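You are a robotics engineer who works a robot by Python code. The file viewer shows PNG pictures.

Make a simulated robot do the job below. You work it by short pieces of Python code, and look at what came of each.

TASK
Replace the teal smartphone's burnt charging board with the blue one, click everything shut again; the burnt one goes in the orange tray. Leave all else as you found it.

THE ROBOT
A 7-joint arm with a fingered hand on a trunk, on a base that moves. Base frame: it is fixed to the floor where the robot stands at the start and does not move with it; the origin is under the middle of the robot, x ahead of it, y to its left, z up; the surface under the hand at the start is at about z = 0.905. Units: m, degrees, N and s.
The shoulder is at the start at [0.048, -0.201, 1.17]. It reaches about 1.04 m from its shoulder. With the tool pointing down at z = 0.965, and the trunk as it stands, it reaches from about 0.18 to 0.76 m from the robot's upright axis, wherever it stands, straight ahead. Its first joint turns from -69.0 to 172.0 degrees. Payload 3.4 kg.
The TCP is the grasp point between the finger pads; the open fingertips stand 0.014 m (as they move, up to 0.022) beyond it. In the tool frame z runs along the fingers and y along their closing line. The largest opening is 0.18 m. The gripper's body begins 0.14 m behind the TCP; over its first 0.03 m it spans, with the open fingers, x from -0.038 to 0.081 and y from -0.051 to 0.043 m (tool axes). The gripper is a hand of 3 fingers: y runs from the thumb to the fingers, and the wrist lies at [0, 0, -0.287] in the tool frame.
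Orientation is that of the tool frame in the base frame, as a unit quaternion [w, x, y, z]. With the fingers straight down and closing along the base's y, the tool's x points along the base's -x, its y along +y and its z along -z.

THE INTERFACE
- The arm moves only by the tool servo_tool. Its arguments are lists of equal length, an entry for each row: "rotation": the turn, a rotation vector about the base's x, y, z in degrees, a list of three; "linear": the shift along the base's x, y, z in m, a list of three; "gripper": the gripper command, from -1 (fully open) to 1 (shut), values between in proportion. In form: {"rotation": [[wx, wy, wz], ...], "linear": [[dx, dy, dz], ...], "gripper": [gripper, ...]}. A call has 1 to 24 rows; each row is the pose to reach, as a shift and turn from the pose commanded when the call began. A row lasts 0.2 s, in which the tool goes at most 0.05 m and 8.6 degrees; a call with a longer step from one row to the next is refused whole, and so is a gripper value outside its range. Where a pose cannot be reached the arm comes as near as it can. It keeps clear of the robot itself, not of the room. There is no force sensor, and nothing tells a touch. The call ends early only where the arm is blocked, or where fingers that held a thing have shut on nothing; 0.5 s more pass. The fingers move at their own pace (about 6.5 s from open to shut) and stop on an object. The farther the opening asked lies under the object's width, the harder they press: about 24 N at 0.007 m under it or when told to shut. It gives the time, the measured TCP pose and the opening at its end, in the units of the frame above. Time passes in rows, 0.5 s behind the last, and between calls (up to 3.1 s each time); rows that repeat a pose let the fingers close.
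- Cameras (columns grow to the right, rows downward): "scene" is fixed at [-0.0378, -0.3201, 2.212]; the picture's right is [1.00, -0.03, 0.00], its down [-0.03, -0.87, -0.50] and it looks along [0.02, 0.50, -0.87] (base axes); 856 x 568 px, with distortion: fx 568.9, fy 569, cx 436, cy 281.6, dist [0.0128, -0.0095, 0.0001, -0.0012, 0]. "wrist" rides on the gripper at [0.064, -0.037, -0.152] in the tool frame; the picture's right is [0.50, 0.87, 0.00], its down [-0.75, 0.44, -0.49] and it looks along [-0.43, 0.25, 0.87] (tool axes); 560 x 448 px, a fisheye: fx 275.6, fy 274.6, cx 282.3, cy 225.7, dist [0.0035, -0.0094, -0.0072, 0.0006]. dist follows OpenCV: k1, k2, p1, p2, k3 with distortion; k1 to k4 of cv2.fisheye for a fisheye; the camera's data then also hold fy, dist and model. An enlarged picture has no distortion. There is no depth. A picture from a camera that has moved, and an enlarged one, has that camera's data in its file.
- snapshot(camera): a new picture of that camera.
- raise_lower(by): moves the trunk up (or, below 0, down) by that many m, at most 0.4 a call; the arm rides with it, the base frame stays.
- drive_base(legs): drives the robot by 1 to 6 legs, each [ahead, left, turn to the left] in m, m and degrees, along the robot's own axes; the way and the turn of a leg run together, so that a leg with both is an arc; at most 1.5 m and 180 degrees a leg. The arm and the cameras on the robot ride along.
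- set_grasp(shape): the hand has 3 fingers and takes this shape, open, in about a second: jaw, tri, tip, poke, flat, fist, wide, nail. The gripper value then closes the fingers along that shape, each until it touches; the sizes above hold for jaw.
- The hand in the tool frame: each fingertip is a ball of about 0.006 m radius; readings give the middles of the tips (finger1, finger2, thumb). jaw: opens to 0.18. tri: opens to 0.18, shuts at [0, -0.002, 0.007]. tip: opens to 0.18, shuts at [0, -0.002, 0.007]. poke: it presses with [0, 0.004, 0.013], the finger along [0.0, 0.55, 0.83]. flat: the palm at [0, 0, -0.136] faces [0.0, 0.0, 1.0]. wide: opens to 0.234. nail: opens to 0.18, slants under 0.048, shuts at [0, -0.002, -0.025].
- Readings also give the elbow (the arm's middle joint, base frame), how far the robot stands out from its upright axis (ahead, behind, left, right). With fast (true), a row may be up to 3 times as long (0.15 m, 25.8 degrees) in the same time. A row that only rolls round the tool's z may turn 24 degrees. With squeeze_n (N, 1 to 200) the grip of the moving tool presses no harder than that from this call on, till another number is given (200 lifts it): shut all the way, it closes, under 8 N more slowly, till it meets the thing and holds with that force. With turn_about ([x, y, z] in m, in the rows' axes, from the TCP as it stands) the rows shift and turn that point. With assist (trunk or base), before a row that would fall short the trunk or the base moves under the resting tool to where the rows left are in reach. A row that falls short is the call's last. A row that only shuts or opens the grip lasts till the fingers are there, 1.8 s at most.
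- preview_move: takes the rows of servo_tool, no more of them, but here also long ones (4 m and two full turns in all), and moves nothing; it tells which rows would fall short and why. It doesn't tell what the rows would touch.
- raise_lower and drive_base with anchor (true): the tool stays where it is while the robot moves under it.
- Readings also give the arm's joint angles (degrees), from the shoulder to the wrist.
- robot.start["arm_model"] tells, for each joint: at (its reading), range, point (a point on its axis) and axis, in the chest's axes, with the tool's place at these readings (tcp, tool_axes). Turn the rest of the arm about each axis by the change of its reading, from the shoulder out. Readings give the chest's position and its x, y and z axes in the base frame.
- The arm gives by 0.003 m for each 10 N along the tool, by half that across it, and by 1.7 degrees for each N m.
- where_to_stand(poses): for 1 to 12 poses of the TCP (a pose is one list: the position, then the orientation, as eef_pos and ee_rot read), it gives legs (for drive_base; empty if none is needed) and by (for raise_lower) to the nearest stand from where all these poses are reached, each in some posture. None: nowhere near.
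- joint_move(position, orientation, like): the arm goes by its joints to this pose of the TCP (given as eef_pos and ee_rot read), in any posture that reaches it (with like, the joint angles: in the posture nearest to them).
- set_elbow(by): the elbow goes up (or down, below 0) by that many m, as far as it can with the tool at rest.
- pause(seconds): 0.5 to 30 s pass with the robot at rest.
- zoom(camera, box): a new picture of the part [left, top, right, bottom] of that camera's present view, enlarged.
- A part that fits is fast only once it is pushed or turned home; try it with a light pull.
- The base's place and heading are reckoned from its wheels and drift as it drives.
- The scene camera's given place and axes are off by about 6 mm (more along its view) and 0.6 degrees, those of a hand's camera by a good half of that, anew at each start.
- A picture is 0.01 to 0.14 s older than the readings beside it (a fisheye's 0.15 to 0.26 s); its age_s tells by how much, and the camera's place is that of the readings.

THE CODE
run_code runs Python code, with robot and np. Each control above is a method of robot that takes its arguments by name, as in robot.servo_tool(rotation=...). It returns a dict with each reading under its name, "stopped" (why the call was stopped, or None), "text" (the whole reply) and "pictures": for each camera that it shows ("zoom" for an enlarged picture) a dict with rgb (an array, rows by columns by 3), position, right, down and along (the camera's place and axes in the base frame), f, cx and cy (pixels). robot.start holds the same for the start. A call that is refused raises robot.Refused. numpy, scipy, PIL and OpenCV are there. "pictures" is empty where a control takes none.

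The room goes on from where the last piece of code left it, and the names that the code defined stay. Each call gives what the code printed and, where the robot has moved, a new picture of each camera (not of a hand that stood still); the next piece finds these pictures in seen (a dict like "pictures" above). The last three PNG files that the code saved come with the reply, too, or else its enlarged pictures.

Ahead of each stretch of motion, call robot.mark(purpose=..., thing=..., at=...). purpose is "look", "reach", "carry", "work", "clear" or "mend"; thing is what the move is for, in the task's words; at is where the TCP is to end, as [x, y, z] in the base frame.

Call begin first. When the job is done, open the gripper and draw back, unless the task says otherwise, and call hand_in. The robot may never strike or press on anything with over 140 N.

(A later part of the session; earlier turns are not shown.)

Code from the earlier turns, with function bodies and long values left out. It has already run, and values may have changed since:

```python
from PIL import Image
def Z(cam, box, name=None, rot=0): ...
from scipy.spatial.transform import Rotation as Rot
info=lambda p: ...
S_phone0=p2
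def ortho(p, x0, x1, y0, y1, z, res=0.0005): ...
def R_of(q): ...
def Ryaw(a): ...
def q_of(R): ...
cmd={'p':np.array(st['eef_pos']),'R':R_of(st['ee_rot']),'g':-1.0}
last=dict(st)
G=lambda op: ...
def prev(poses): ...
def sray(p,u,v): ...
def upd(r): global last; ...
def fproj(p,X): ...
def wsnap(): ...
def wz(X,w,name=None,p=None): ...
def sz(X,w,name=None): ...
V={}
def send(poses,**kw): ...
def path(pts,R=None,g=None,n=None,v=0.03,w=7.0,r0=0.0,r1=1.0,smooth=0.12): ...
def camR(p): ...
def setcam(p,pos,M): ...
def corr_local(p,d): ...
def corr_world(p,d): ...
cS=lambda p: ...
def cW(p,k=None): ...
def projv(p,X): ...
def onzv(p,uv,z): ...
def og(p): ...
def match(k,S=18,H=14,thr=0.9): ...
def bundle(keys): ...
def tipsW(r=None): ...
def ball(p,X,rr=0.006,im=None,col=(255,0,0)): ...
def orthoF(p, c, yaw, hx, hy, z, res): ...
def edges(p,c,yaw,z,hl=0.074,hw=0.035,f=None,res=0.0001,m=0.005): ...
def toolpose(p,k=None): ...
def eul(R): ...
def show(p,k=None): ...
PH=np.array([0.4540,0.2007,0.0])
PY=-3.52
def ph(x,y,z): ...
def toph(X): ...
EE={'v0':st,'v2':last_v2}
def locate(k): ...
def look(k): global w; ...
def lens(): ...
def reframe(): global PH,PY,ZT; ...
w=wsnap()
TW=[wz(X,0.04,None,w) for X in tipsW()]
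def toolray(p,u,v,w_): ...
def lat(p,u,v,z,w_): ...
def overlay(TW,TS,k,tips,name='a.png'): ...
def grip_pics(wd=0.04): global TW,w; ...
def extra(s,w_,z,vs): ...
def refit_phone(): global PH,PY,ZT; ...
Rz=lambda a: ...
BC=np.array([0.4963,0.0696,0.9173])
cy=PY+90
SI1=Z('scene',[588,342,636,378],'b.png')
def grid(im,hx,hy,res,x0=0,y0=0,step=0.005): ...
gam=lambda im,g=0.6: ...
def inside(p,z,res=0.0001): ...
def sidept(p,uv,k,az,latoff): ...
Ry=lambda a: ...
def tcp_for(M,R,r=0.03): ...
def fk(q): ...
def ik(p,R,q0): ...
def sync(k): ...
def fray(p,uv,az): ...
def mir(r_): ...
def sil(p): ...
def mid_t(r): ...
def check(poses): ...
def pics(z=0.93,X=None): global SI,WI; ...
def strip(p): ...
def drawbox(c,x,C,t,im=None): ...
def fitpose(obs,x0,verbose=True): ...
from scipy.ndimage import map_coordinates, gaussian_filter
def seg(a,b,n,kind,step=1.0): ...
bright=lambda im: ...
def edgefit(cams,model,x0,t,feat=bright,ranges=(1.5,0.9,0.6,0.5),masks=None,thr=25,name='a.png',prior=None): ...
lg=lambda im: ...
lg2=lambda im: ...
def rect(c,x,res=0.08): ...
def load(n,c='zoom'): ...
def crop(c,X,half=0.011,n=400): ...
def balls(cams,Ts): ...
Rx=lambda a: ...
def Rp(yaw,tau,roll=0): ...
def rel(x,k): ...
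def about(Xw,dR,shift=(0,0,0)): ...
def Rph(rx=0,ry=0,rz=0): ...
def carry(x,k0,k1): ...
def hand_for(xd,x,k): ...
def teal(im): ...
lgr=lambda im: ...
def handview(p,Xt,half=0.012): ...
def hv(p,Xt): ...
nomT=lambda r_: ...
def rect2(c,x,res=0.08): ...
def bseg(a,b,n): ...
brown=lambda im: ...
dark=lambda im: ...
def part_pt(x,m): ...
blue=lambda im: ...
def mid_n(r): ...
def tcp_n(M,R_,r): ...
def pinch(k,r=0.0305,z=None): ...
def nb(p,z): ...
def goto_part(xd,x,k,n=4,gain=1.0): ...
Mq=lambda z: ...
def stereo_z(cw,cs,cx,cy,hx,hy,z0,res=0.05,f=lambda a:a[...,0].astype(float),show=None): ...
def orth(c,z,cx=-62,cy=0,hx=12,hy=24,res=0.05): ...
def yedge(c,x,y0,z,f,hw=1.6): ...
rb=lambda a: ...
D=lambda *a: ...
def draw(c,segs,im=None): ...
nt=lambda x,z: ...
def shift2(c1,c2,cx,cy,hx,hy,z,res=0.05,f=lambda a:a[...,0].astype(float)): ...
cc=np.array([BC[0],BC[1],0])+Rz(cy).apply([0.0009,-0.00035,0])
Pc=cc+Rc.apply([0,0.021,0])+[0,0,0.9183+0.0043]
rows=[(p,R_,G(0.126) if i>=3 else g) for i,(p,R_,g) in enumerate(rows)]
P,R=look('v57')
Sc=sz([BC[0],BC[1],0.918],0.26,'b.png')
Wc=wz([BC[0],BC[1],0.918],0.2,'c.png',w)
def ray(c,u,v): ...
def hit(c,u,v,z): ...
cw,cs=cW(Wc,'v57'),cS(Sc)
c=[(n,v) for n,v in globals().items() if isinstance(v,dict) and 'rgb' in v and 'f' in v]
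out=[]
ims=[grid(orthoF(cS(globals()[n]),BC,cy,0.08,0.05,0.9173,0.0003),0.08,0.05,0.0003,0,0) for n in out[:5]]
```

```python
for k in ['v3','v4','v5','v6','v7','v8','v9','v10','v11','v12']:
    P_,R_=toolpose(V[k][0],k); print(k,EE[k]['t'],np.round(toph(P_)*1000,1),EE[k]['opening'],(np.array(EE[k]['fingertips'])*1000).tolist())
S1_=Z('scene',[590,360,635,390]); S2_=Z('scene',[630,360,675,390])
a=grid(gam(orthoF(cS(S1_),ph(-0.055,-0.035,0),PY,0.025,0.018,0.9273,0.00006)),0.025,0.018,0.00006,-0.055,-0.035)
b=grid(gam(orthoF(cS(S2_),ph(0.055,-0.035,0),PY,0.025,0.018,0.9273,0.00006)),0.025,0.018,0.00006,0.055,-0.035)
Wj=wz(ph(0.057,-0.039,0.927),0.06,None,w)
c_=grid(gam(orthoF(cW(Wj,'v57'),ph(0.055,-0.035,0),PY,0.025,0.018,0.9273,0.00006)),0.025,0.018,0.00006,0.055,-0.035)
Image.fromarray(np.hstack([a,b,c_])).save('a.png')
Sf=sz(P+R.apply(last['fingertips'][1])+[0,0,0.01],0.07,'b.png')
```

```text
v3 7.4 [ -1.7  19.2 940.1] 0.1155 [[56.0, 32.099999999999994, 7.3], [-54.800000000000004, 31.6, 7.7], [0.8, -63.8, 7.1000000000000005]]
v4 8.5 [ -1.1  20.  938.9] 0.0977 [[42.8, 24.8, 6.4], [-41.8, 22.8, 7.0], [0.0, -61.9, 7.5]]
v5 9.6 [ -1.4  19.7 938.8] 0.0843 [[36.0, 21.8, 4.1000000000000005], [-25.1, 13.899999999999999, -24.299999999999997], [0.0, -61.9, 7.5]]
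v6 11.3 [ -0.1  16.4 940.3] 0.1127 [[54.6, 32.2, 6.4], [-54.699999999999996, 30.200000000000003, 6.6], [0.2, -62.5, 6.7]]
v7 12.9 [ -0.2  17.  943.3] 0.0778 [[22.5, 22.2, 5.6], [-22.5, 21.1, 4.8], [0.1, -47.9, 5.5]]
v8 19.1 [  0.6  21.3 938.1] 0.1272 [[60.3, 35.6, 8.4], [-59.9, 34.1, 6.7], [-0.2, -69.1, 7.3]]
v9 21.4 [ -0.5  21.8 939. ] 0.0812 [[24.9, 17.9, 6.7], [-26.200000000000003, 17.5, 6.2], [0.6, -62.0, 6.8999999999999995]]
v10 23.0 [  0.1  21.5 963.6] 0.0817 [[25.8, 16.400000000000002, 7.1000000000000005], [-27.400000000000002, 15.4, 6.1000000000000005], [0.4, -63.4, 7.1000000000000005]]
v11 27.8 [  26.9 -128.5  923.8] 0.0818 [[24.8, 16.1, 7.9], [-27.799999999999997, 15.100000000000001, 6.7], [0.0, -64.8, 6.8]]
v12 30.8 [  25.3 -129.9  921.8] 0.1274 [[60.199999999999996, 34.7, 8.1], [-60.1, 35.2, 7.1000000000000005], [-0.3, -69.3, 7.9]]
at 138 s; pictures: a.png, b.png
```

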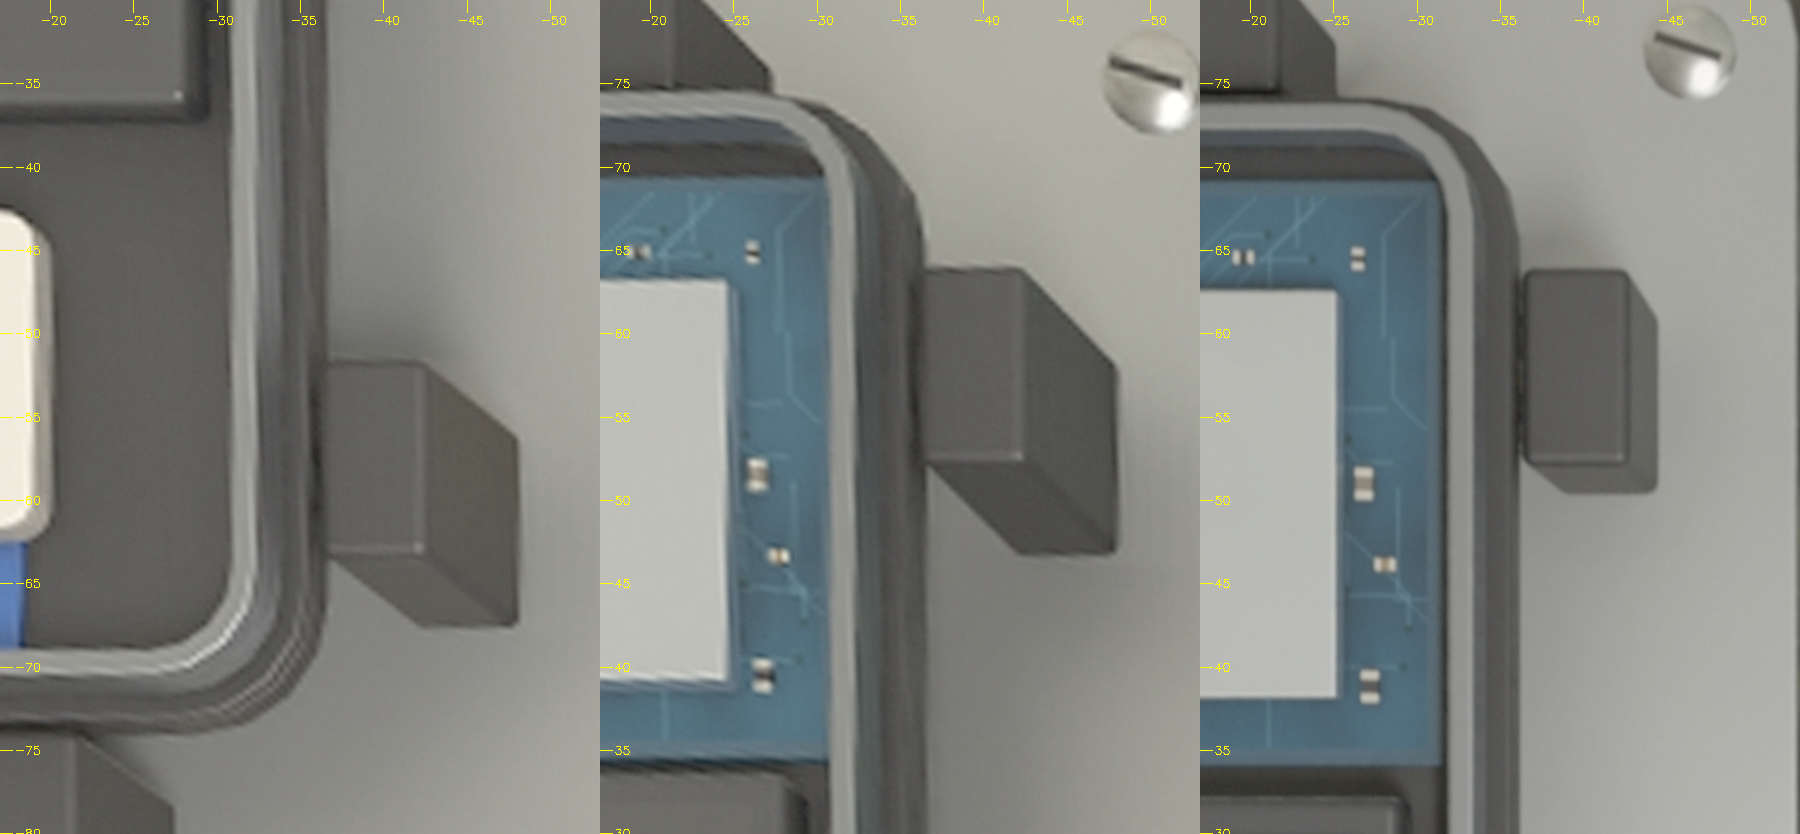

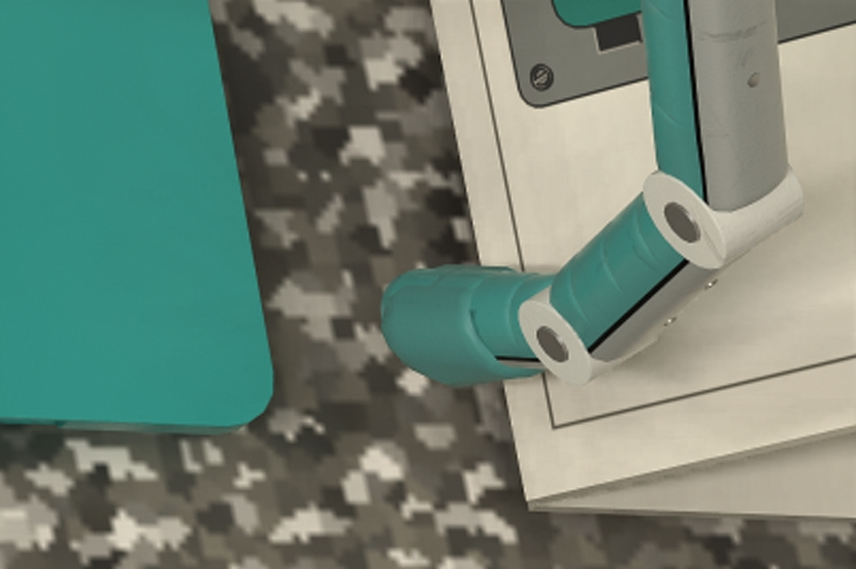

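```python
HL,HW=74.05,35.7
CM=[(np.array([x,s*HW,0.]),np.array([0,s,0.]),'s') for s in (1,-1) for x in np.arange(-62,62.1,4)]+[(np.array([s*HL,y,0.]),np.array([s,0,0.]),'s') for s in (1,-1) for y in np.arange(-24,24.1,2) if s>0 or abs(y)>15]
tl=lambda a:(a[...,1].astype(float)-a[...,0])/(a.astype(float).sum(-1)+40)*600
def coverfit(cams,x0,ranges=(1.5,0.9,0.7),name='a.png',prior=None,t=4.2):
    global teal
    t0=teal; teal=lambda a: np.zeros(a.shape[:2],bool)
    try: return edgefit(cams,CM,x0,t,feat=tl,ranges=ranges,thr=25,name=name,prior=prior)
    finally: teal=t0
def cover_views(x,k,sc=True):
    Xs=[part_pt(x,m) for m in ([45,0,0],[-40,0,0])]
    return [cW(wz(Xs[0],0.11,None,w),k),cW(wz(Xs[1],0.12,None,w),k)]+([cS(sz(part_pt(x,[0,0,0]),0.2 if abs(x[5])<45 else 0.26))] if sc else [])
xc0=np.r_[toph(cc)[:2]*1000,918.3,0,0,90]
C57=cover_views(xc0,'v57'); xc57=coverfit(C57,xc0)
xref=coverfit([cS(S_phone0)],[0,0,933.7,0,0,0],name='b.png',prior=[10,10,0.001,0.001,0.001,10])
# rim centre lines
def ridge(c,p,n,z=932.4):
    ss=np.arange(-1.6,1.6,0.02); F=gaussian_filter(c['rgb'].astype(float).sum(-1),0.8); t=np.array([-n[1],n[0]]); pr=0
    for d in np.linspace(-2,2,9):
        uv=projv(c,np.array([ph(*(np.array(p)+s*np.array(n)+d*t)/1000,z/1000) for s in ss])); pr=pr+map_coordinates(F,[uv[:,1],uv[:,0]],order=1)
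    g=np.gradient(gaussian_filter(pr,4)); return np.round(np.array(p)@n+ss[[g.argmax(),g.argmin()]],2).tolist()
Sa,Sb=cS(Z('scene',[588,342,636,378])),cS(Z('scene',[626,342,674,378]))
for c_,x_ in ((Sa,-45),(Sb,45)): print(x_,ridge(c_,(x_,33.7),(0,1)),ridge(c_,(x_,-33.7),(0,1)))
print(ridge(Sa,(-71.7,18),(1,0)),ridge(Sa,(-71.7,-18),(1,0)),ridge(Sb,(71.7,15),(1,0)),ridge(Sb,(71.7,-15),(1,0)))
```

```text
pose [  49.85 -128.64  919.37   -1.33    0.1    89.8 ] n [67, 44, 80] med 0.062 sd [0.02 0.02 0.05 0.09 0.07 0.03]
pose [ -0.04  -0.21 933.7    0.     0.     0.08] n [98] med 0.223 sd [0.02 0.07 0.   0.   0.   0.07]
-45 [32.88, 33.46] [-34.48, -33.04]
45 [32.92, 34.26] [-34.4, -32.98]
[-72.02, -70.58] [-72.0, -70.5] [70.9, 72.34] [70.92, 72.36]
at 138 s; pictures: a.png, b.png
```

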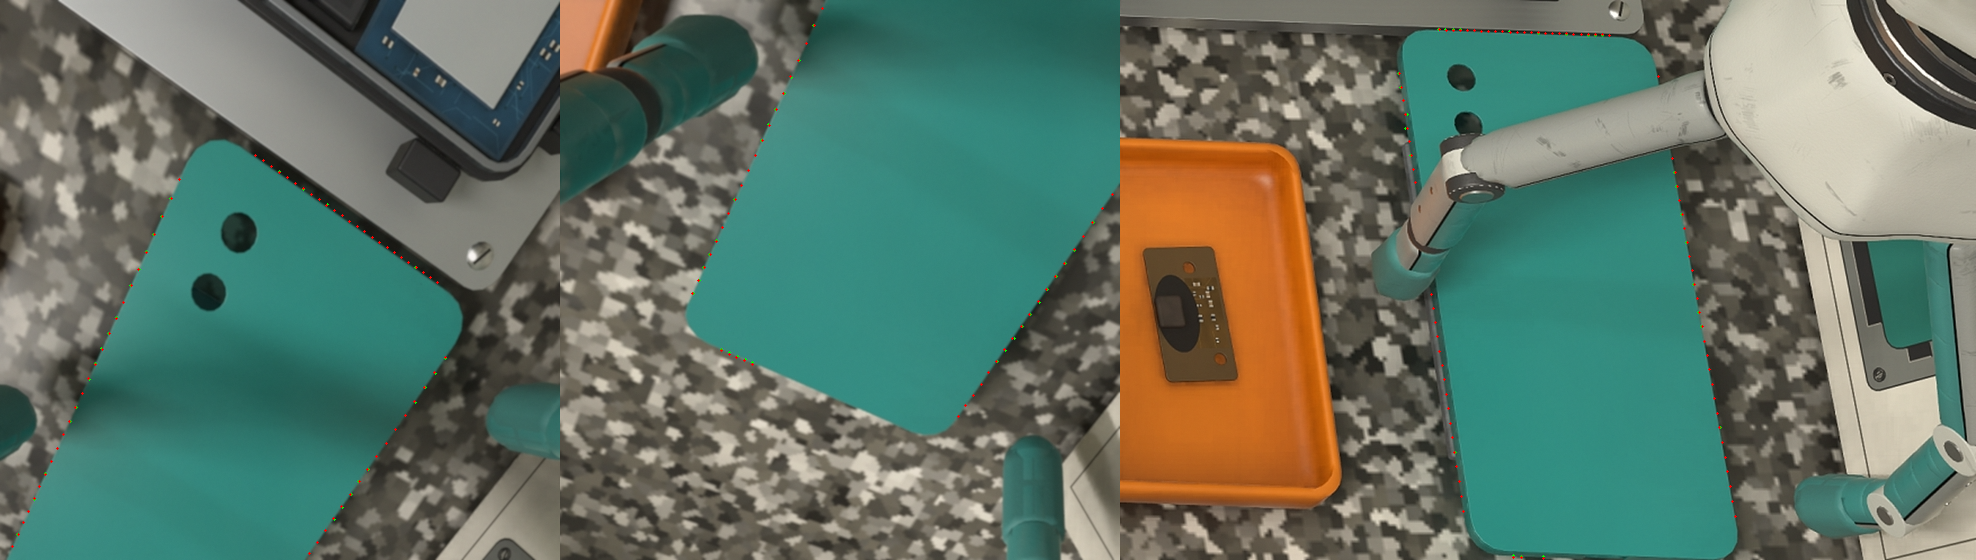

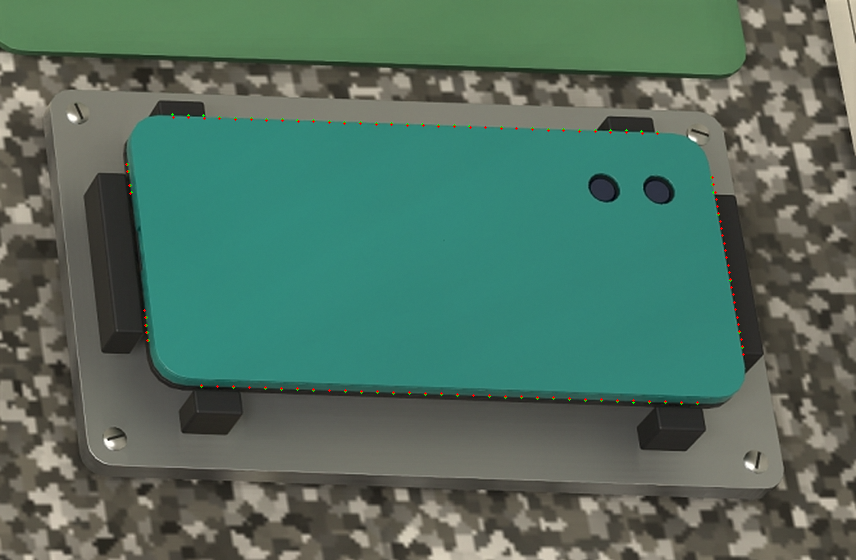

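```python
def side_off(c,x,t=4.2,rg=1.6,feat=None):
    """median outward offset of the seen silhouette from the model, per side"""
    F=gaussian_filter((feat or tl)(c['rgb']),0.8); Q=Rot.from_euler('xyz',x[3:],degrees=True); cp=Q.inv().apply(toph(c['position'])*1000-x[:3]); o={}
    ss=np.arange(-rg,rg,0.02)
    for m,n,_ in CM:
        low=(cp-m)@n>0; mm=m-[0,0,t] if low else m
        uv=projv(c,PH+Rz(PY).apply((Q.apply(mm+np.outer(ss,n))+x[:3])/1000))
        if uv.min()<2 or uv[:,0].max()>c['rgb'].shape[1]-3 or uv[:,1].max()>c['rgb'].shape[0]-3: continue
        pr=map_coordinates(F,[uv[:,1],uv[:,0]],order=1); g=-np.gradient(gaussian_filter(pr,8)); i=g.argmax()
        if pr[:10].mean()-pr[-10:].mean()<0.5*pr[:10].mean() or pr[:10].mean()<25 or i<5 or i>len(ss)-5: continue
        o.setdefault({(0,1):'L',(0,-1):'R',(1,0):'T',(-1,0):'B'}[(int(n[0]),int(n[1]))]+('_' if low else '^'),[]).append(ss[i])
    return {k:(round(float(np.median(v)),2),len(v)) for k,v in o.items()}
gr=lambda a:a[...,1].astype(float)-a[...,0]
for f_ in (tl,gr):
    print('ref',side_off(cS(S_phone0),np.array([0.17,-0.07,933.7,0,0,0]),feat=f_))
    for c_ in C57: print(side_off(c_,np.r_[xc0[:2],918.3,0,0,89.85],feat=f_))
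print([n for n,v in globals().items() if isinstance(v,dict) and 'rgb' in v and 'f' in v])
```

```text
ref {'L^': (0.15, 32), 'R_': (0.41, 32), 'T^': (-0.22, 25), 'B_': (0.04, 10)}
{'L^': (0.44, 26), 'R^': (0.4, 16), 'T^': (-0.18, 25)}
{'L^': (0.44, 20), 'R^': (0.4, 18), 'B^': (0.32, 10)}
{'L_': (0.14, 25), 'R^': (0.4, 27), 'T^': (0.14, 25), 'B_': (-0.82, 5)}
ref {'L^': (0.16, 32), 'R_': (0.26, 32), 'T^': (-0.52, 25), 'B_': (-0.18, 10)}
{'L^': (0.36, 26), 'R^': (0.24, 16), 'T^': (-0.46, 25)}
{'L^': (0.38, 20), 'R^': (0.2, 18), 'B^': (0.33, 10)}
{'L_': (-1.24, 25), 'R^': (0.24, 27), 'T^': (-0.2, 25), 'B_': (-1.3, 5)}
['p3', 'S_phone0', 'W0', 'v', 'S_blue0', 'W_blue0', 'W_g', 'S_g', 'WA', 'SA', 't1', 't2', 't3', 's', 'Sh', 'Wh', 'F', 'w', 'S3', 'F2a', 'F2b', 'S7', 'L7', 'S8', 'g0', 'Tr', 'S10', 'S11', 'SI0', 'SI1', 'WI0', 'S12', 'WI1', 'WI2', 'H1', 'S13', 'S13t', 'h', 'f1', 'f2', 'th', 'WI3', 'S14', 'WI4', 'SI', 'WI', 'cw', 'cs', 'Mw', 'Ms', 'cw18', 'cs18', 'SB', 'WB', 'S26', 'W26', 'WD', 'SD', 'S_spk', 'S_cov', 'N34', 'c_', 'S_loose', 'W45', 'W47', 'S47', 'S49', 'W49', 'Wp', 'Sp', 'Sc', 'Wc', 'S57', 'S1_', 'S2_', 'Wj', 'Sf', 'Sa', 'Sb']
at 138 s; pictures: none, as the robot has not moved
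```

```python
HL,HW=73.8,35.88
CM=[(np.array([x,s*HW,0.]),np.array([0,s,0.]),'s') for s in (1,-1) for x in np.arange(-62,62.1,4)]+[(np.array([s*HL,y,0.]),np.array([s,0,0.]),'s') for s in (1,-1) for y in np.arange(-24,24.1,2) if s>0 or abs(y)>15]
tl=lambda a:(a[...,1].astype(float)-a[...,0])/(a.astype(float).sum(-1)+400)*1200
xc57=coverfit(C57,np.r_[xc0[:2],918.4,0,0,89.85],t=4.4,prior=[10,10,0.05,0.05,0.05,10],name=None)
ccen=part_pt(xc57,[0,0,0]); print(ccen)
Rc=Ryaw(PY+xc57[5]+180-0.2)
Pc=ccen*[1,1,0]+Rc.apply([0,0.0143,0])+[0,0.0007,0.9184+0.0043-0.0003]
print(Pc,(Pc-cmd['p'])*1000)
robot.mark(purpose='reach',thing='back cover of the teal smartphone',at=Pc.tolist())
send(path([Pc+[0,0,0.009],Pc],Rc,g=G(0.117),n=6,r1=0.5))
P,R=look('v58')
print(np.round(Rz(-cy).apply(P+R.apply(last['fingertips'])-ccen*[1,1,0])*1000,1), np.round(Rz(-cy).apply(P-ccen)*1000,2))
grip_pics(); Sc=sz(ccen,0.26,'b.png')
```

```text
pose [  50.07 -128.54  918.9     0.02   -0.04   89.86] n [67, 48, 76] med 0.048 sd [0.01 0.02 0.04 0.04 0.04 0.02]
[0.4966 0.0703 0.9189]
[0.5108 0.0701 0.9224] [ -6.829    0.8871 -13.2   ]
t 140.1 pos [0.5114, 0.0684, 0.9216] rot [  0.26   0.13 -93.81] op 0.1179 stopped None
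  tips [[0.056, 0.0336, 0.0083], [-0.0558, 0.0329, 0.007], [-0.0002, -0.0642, 0.0079]] q [102.6, 43.9, -93.7, 101.4, -84.9, 90.2, -118.9]
  cmd [0.5108 0.0701 0.9224] err mm [ 0.56 -1.71 -0.8 ]
v58 n 394 true tool [0.5111 0.0697 0.9227] [  0.07  -0.13 -93.69] in phone [  64.5641 -128.3497  922.7055] vs cmd mm [ 0.21 -0.44  0.31] [ 0.07 -0.13  0.07]
[[ 56.  -48.4 914.6]
 [-55.8 -47.2 915.7]
 [  0.3  49.7 914.7]] [  0.19 -14.5    3.81]
at 140 s; pictures: scene, wrist, a.png, b.png
```

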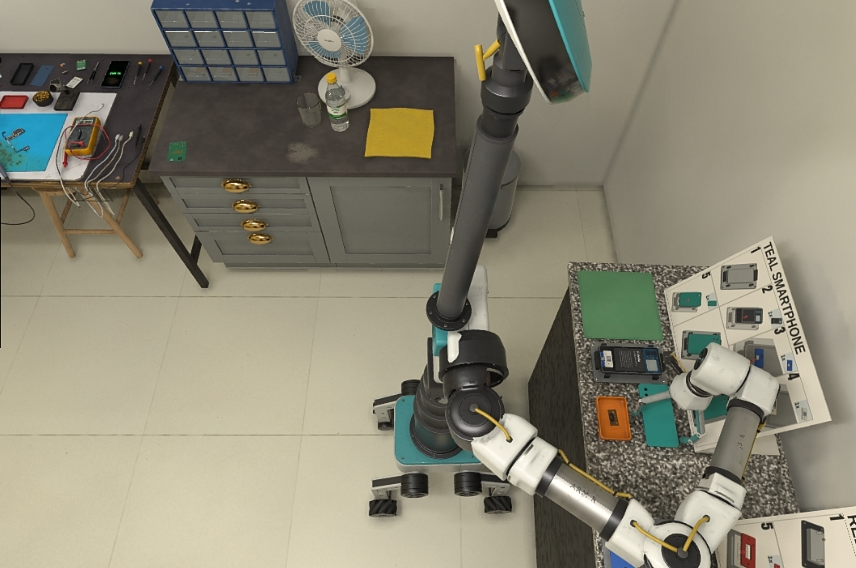

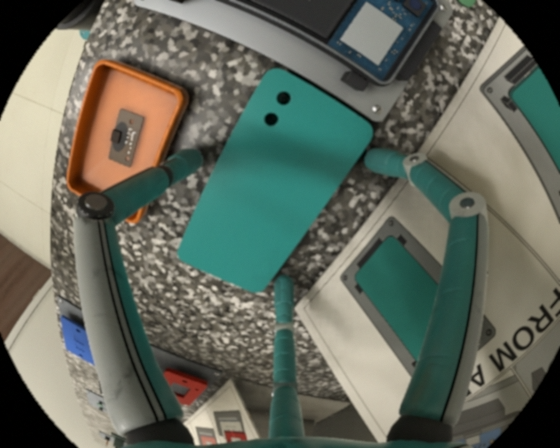

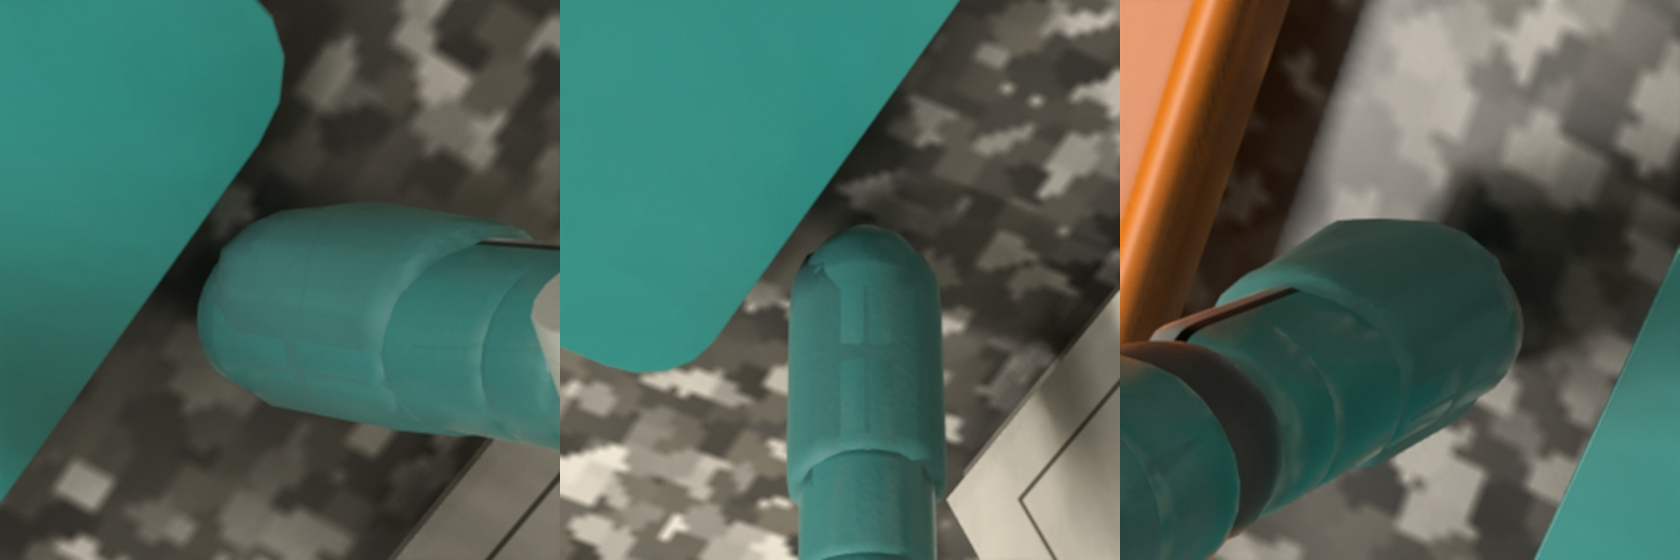

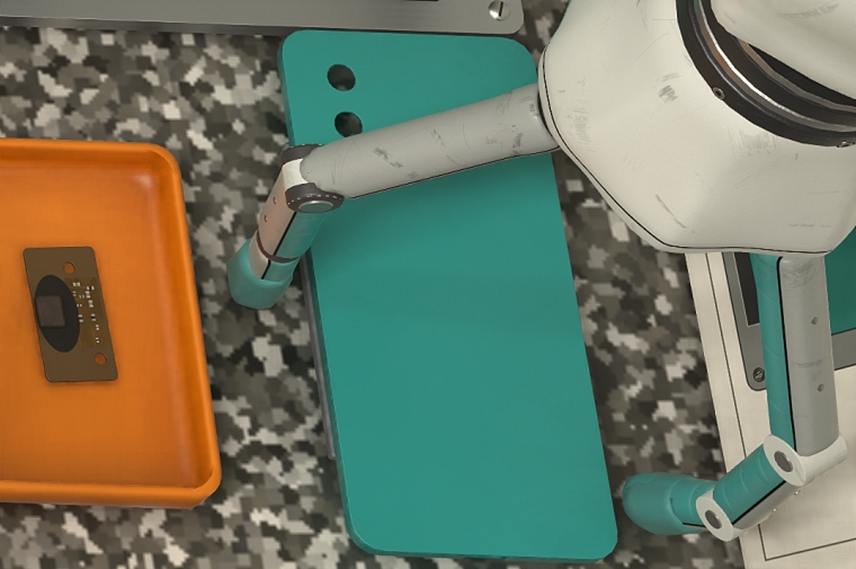

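```python
send([(cmd['p'],cmd['R'],G(0.05))],squeeze_n=8)
P,R=look('v59')
C59=cover_views(xc57,'v59'); xc59=coverfit(C59,xc57+[-1,0,0,0,0,0],t=4.4,ranges=(3.5,1.5,0.9,0.7),name='b.png'); rel(xc59,'v59')
grip_pics()
```

```text
t 142.2 pos [0.5123, 0.0691, 0.9213] rot [  0.26  -0.13 -93.56] op 0.0827 stopped None
  tips [[0.0302, 0.0261, 0.0072], [-0.0333, 0.0221, 0.0057], [-0.0002, -0.0558, 0.007]] q [102.6, 43.9, -93.7, 101.4, -84.9, 90.2, -119.0]
  cmd [0.5108 0.0701 0.9224] err mm [ 1.46 -1.01 -1.1 ]
v59 n 388 true tool [0.5118 0.0694 0.9219] [  0.03  -0.21 -93.62] in phone [  65.3673 -128.5317  921.9077] vs cmd mm [ 1.   -0.66 -0.49] [ 0.03 -0.21  0.14]
Traceback (most recent call last):
  File "code124", line 3, in <module>
    C59=cover_views(xc57,'v59'); xc59=coverfit(C59,xc57+[-1,0,0,0,0,0],t=4.4,ranges=(3.5,1.5,0.9,0.7),name='b.png'); rel(xc59,'v59')
                                      ~~~~~~~~^^^^^^^^^^^^^^^^^^^^^^^^^^^^^^^^^^^^^^^^^^^^^^^^^^^^^^^^^^^^^^^^^^^^^
  File "code121", line 7, in coverfit
    try: return edgefit(cams,CM,x0,t,feat=tl,ranges=ranges,thr=25,name=name,prior=prior)
                ~~~~~~~^^^^^^^^^^^^^^^^^^^^^^^^^^^^^^^^^^^^^^^^^^^^^^^^^^^^^^^^^^^^^^^^^
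  File "code51", line 41, in edgefit
    s=least_squares(res,np.zeros(6),jac=jac,loss='soft_l1',f_scale=0.08); x=x+s.x
  File "code51", line 39, in res
    return np.concatenate(o)
           ~~~~~~~~~~~~~~^^^
ValueError: need at least one array to concatenate
at 142 s; pictures: scene, wrist, 966_zoom.png, 967_zoom.png, 968_zoom.png
```

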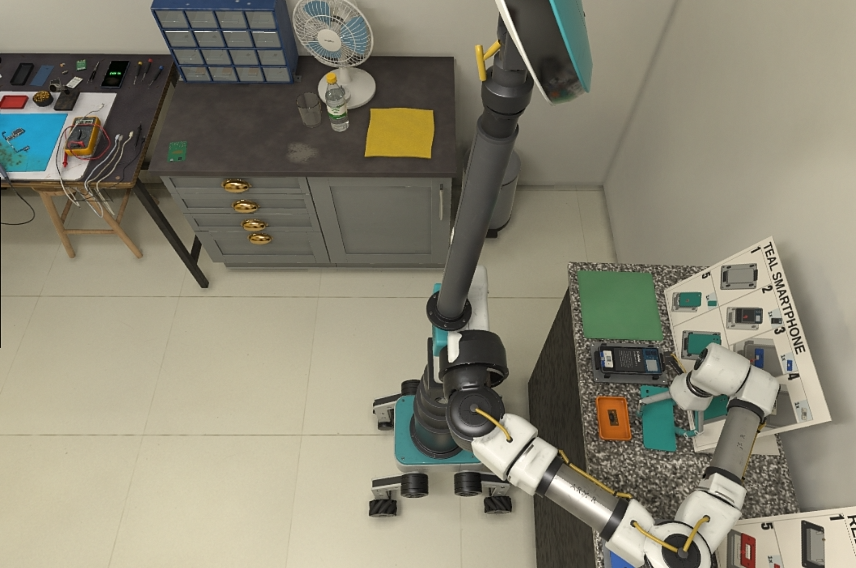

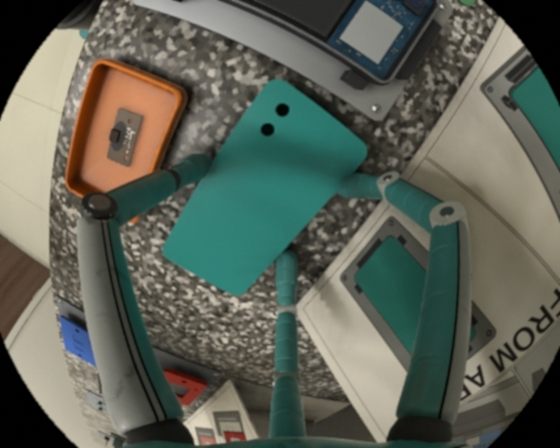

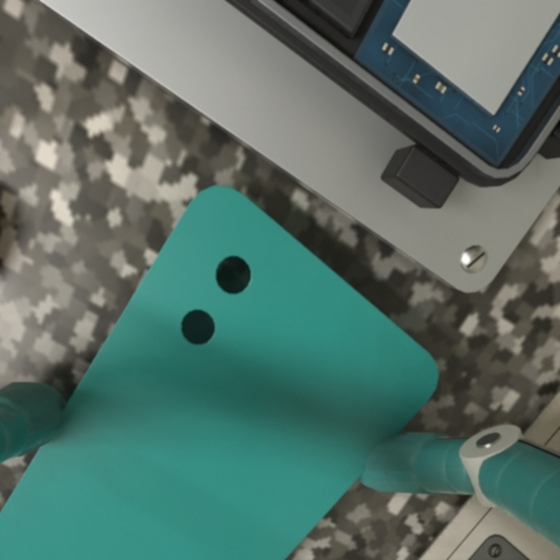

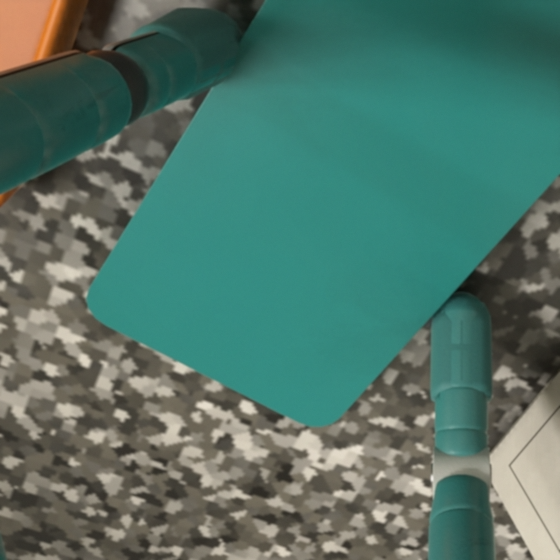

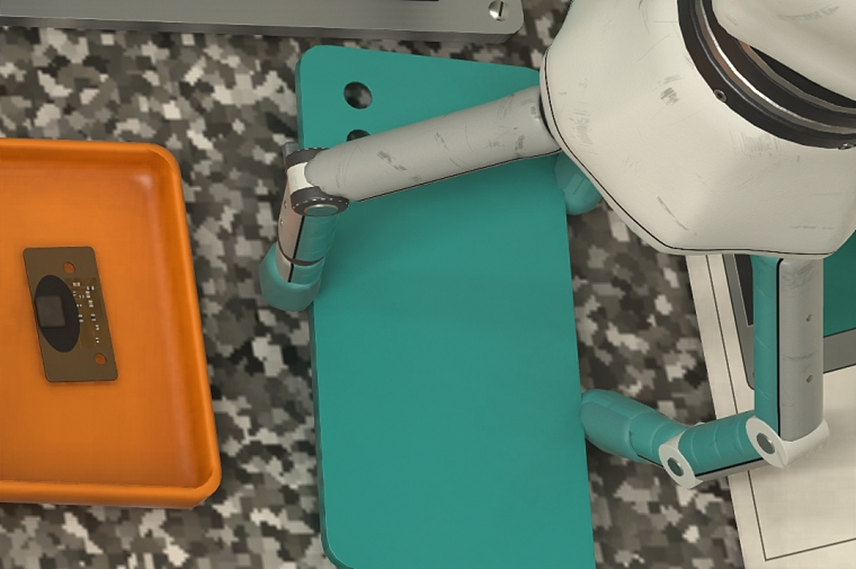

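```python
def coverinit(cams,x0):
    """coarse fit: tealness inside minus outside the outline"""
    from scipy.optimize import minimize
    x=np.array(x0,float); M=np.array([m for m,n,_ in CM]); N=np.array([n for m,n,_ in CM])
    for sg,dd in ((16,5),(8,3),(3,1.5)):
        F=[gaussian_filter(np.clip(tl(c['rgb']),20,70),sg) for c in cams]
        def cost(d):
            xx=x+[d[0],d[1],0,0,0,d[2]]; Q=Rot.from_euler('xyz',xx[3:],degrees=True); s=0
            for c,f in zip(cams,F):
                a=projv(c,PH+Rz(PY).apply((Q.apply(M-dd*N)+xx[:3])/1000)); b=projv(c,PH+Rz(PY).apply((Q.apply(M+dd*N)+xx[:3])/1000))
                s+=(map_coordinates(f,[a[:,1],a[:,0]],order=1,mode='nearest')-map_coordinates(f,[b[:,1],b[:,0]],order=1,mode='nearest')).sum()
            return -s
        d=minimize(cost,np.zeros(3),method='Nelder-Mead',options={'initial_simplex':np.vstack([np.zeros(3),np.eye(3)*dd*0.5])}).x; x=x+[d[0],d[1],0,0,0,d[2]]
    return x
x=coverinit(C59,xc57+[0,-7,0,0,0,-5]); print(x)
C59=cover_views(x,'v59'); xc59=coverfit(C59,x,t=4.4,name='b.png'); rel(xc59,'v59')
grip_pics()
```

```text
[  47.2769 -135.7351  918.8993    0.0186   -0.0433   83.9611]
pose [  46.82 -136.72  920.31    0.42   -1.93   83.49] n [48, 43, 29] med 0.093 sd [0.02 0.02 0.09 0.15 0.08 0.03]
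tips in part frame [[42.9, -40.2, -6.6], [-20.5, -43.2, -3.0], [3.7, 37.9, -6.0]]
at 142 s; pictures: b.png, a.png
```

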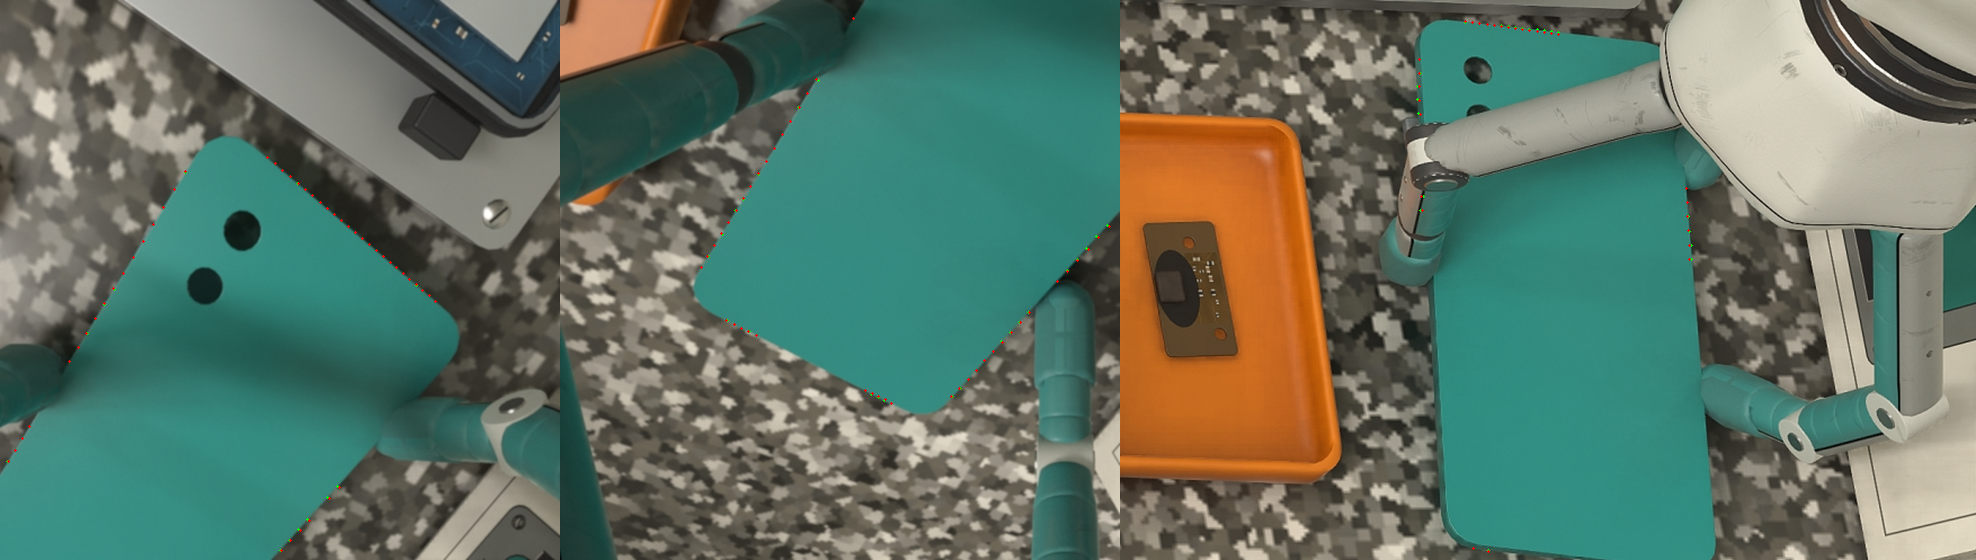

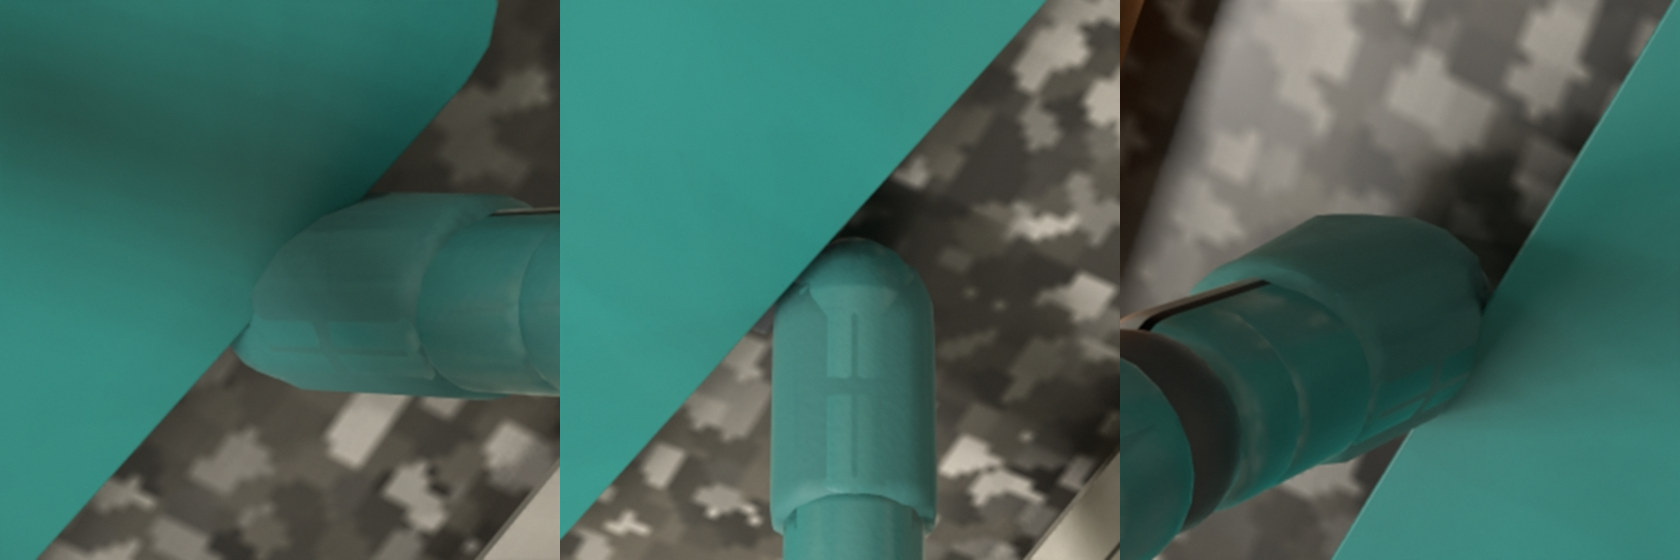

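```python
Ph,Rh=hand_for(np.array([0.05,-0.05,933.7,0,0,0]),xc59,'v59')
robot.mark(purpose='carry',thing='back cover of the teal smartphone',at=Ph.tolist())
p0=cmd['p'].copy()
send([(p0+[0,0,dz],cmd['R'],cmd['g']) for dz in (0.003,0.009,0.017,0.025,0.033)])
P,R=look('v60'); xp=carry(xc59,'v59','v60'); print(xp)
C60=cover_views(xp,'v60'); x=coverinit(C60,xp); xc60=coverfit(C60,x,t=4.4,ranges=(2,1.5,0.9,0.7),name='b.png'); T=rel(xc60,'v60')
grip_pics()
Image.fromarray(np.hstack([balls([cW(t_,'v60'),cS(sz(ph(*(T_/1000)),0.06))],[T_]) for t_,T_ in zip(TW,T)])).save('c.png')
```

```text
t 143.6 pos [0.511, 0.0681, 0.9541] rot [  0.13   0.   -93.56] op 0.082 stopped None
  tips [[0.0289, 0.0248, 0.0072], [-0.0321, 0.0207, 0.006], [0.0004, -0.0578, 0.0068]] q [106.1, 43.7, -93.3, 100.8, -81.9, 92.5, -119.2]
  cmd [0.5108 0.0701 0.9554] err mm [ 0.16 -2.01 -1.3 ]
v60 n 451 true tool [0.5108 0.0693 0.9541] [  0.09  -0.15 -93.67] in phone [  64.3842 -128.7323  954.1478] vs cmd mm [ 0.01 -0.81 -1.25] [ 0.09 -0.15  0.09]
[  45.8248 -136.9028  952.5591    0.4862   -1.9731   83.4359]
pose [  46.83 -136.42  951.73    0.09   -2.89   84.86] n [59, 41, 72] med 0.048 sd [0.02 0.02 0.04 0.07 0.04 0.02]
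tips in part frame [[39.9, -39.1, -6.6], [-21.1, -40.2, -2.5], [4.5, 40.8, -4.8]]
at 144 s; pictures: scene, wrist, b.png, a.png
```

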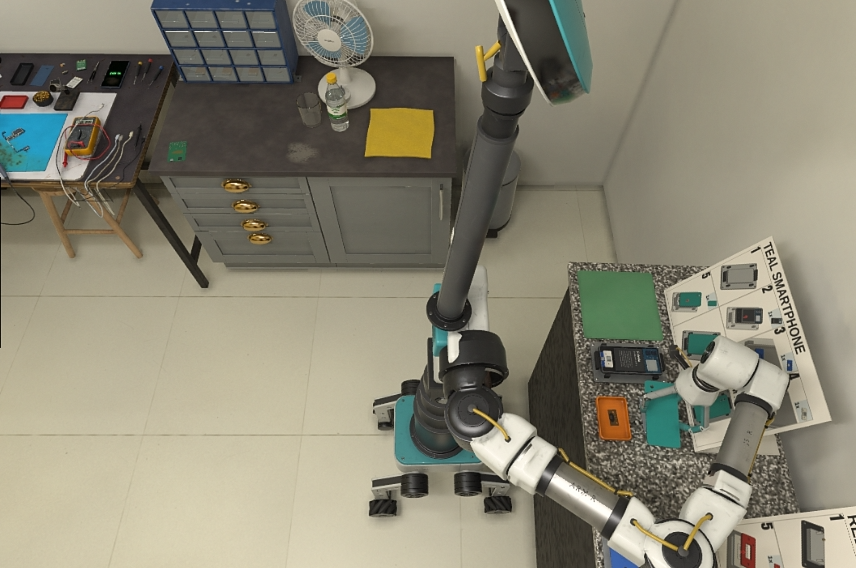

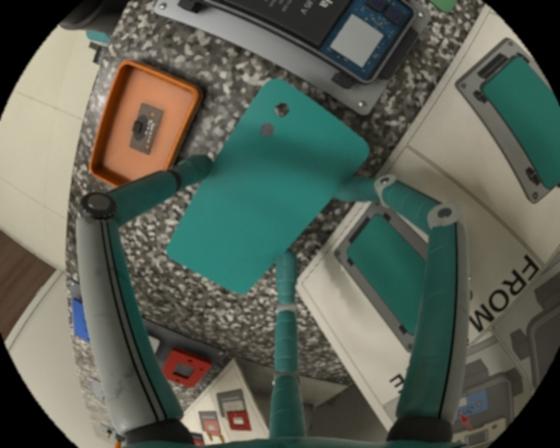

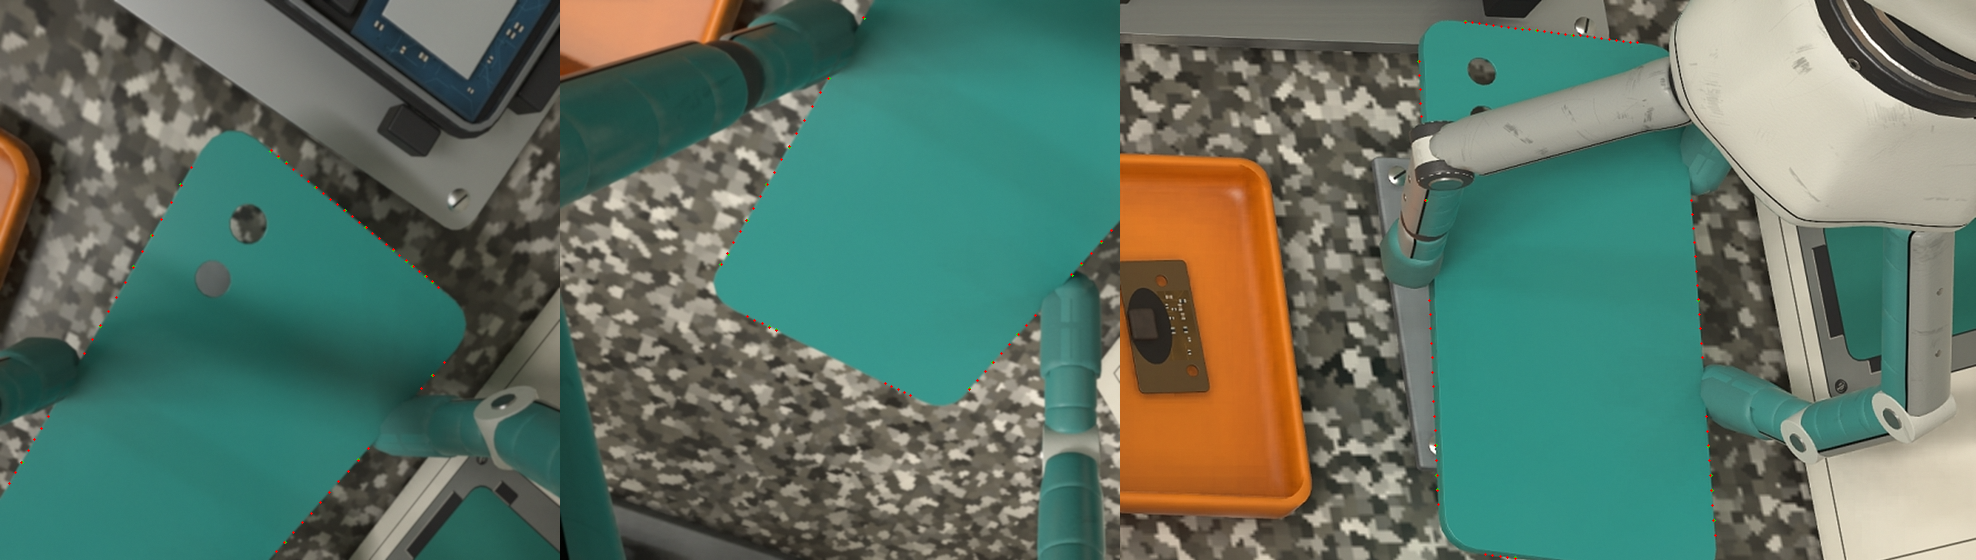

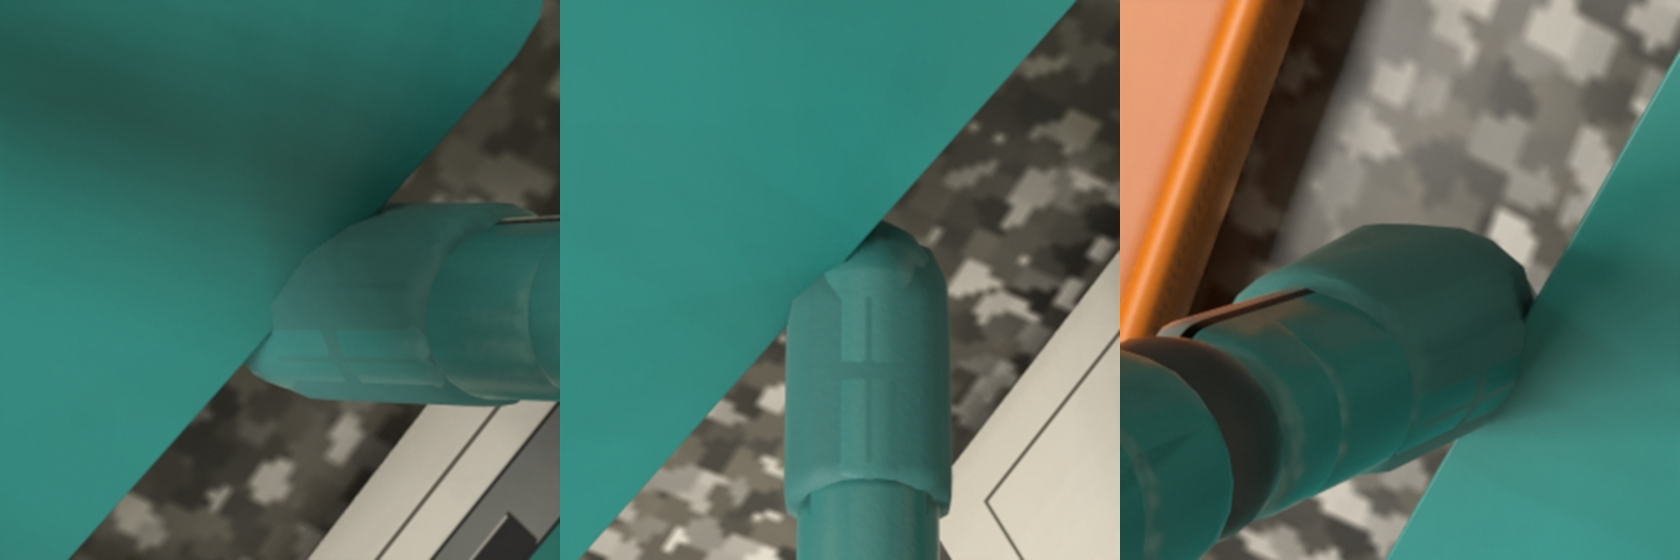

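```python
Ph,Rh=hand_for(np.array([0.05,-0.05,944,0,0,0]),xc60,'v60'); Ph=Ph+[-0.0002,0.001,-0.0003]
p0=cmd['p'].copy()
rows=path([p0+[-0.002,0.006,0.016],Ph+[0.001,-0.003,0.024],Ph],Rh,n=18,r0=0.02,r1=0.82,smooth=0.1)
print(max(np.degrees((rows[i][1]*rows[i-1][1].inv()).magnitude()) for i in range(1,len(rows))))
send(rows)
P,R=look('v61'); xp=carry(xc60,'v60','v61'); print(xp)
C61=cover_views(xp,'v61'); x=coverinit(C61,xp); xc61=coverfit(C61,x,t=4.4,ranges=(2,1.5,0.9,0.7),name='b.png'); T=rel(xc61,'v61')
grip_pics()
```

```text
7.060862854668926
t 147.5 pos [0.4633, 0.1835, 0.9459] rot [  -4.28    0.   -178.46] op 0.082 stopped None
  tips [[0.0284, 0.0232, 0.0063], [-0.0319, 0.0195, 0.0076], [0.0008, -0.0576, 0.0078]] q [109.1, 28.9, -98.2, 101.2, -76.1, 87.4, -20.5]
  cmd [0.4624 0.1853 0.9457] err mm [ 0.87 -1.78  0.22]
v61 n 294 true tool [0.4628 0.1845 0.9466] [  -0.17    2.93 -178.55] in phone [  9.5435 -16.5979 946.6317] vs cmd mm [ 0.37 -0.76  0.96] [-0.12  0.14 -0.02]
[  0.2094   0.1955 944.6422  -0.1223   0.132   -0.0274]
pose [  0.46   0.78 944.29  -0.04   0.17   0.72] n [47, 22, 64] med 0.048 sd [0.02 0.02 0.05 0.09 0.04 0.03]
tips in part frame [[38.5, -38.6, -5.3], [-21.9, -39.3, -3.7], [5.1, 40.0, -5.5]]
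at 148 s; pictures: scene, wrist, b.png, a.png
```

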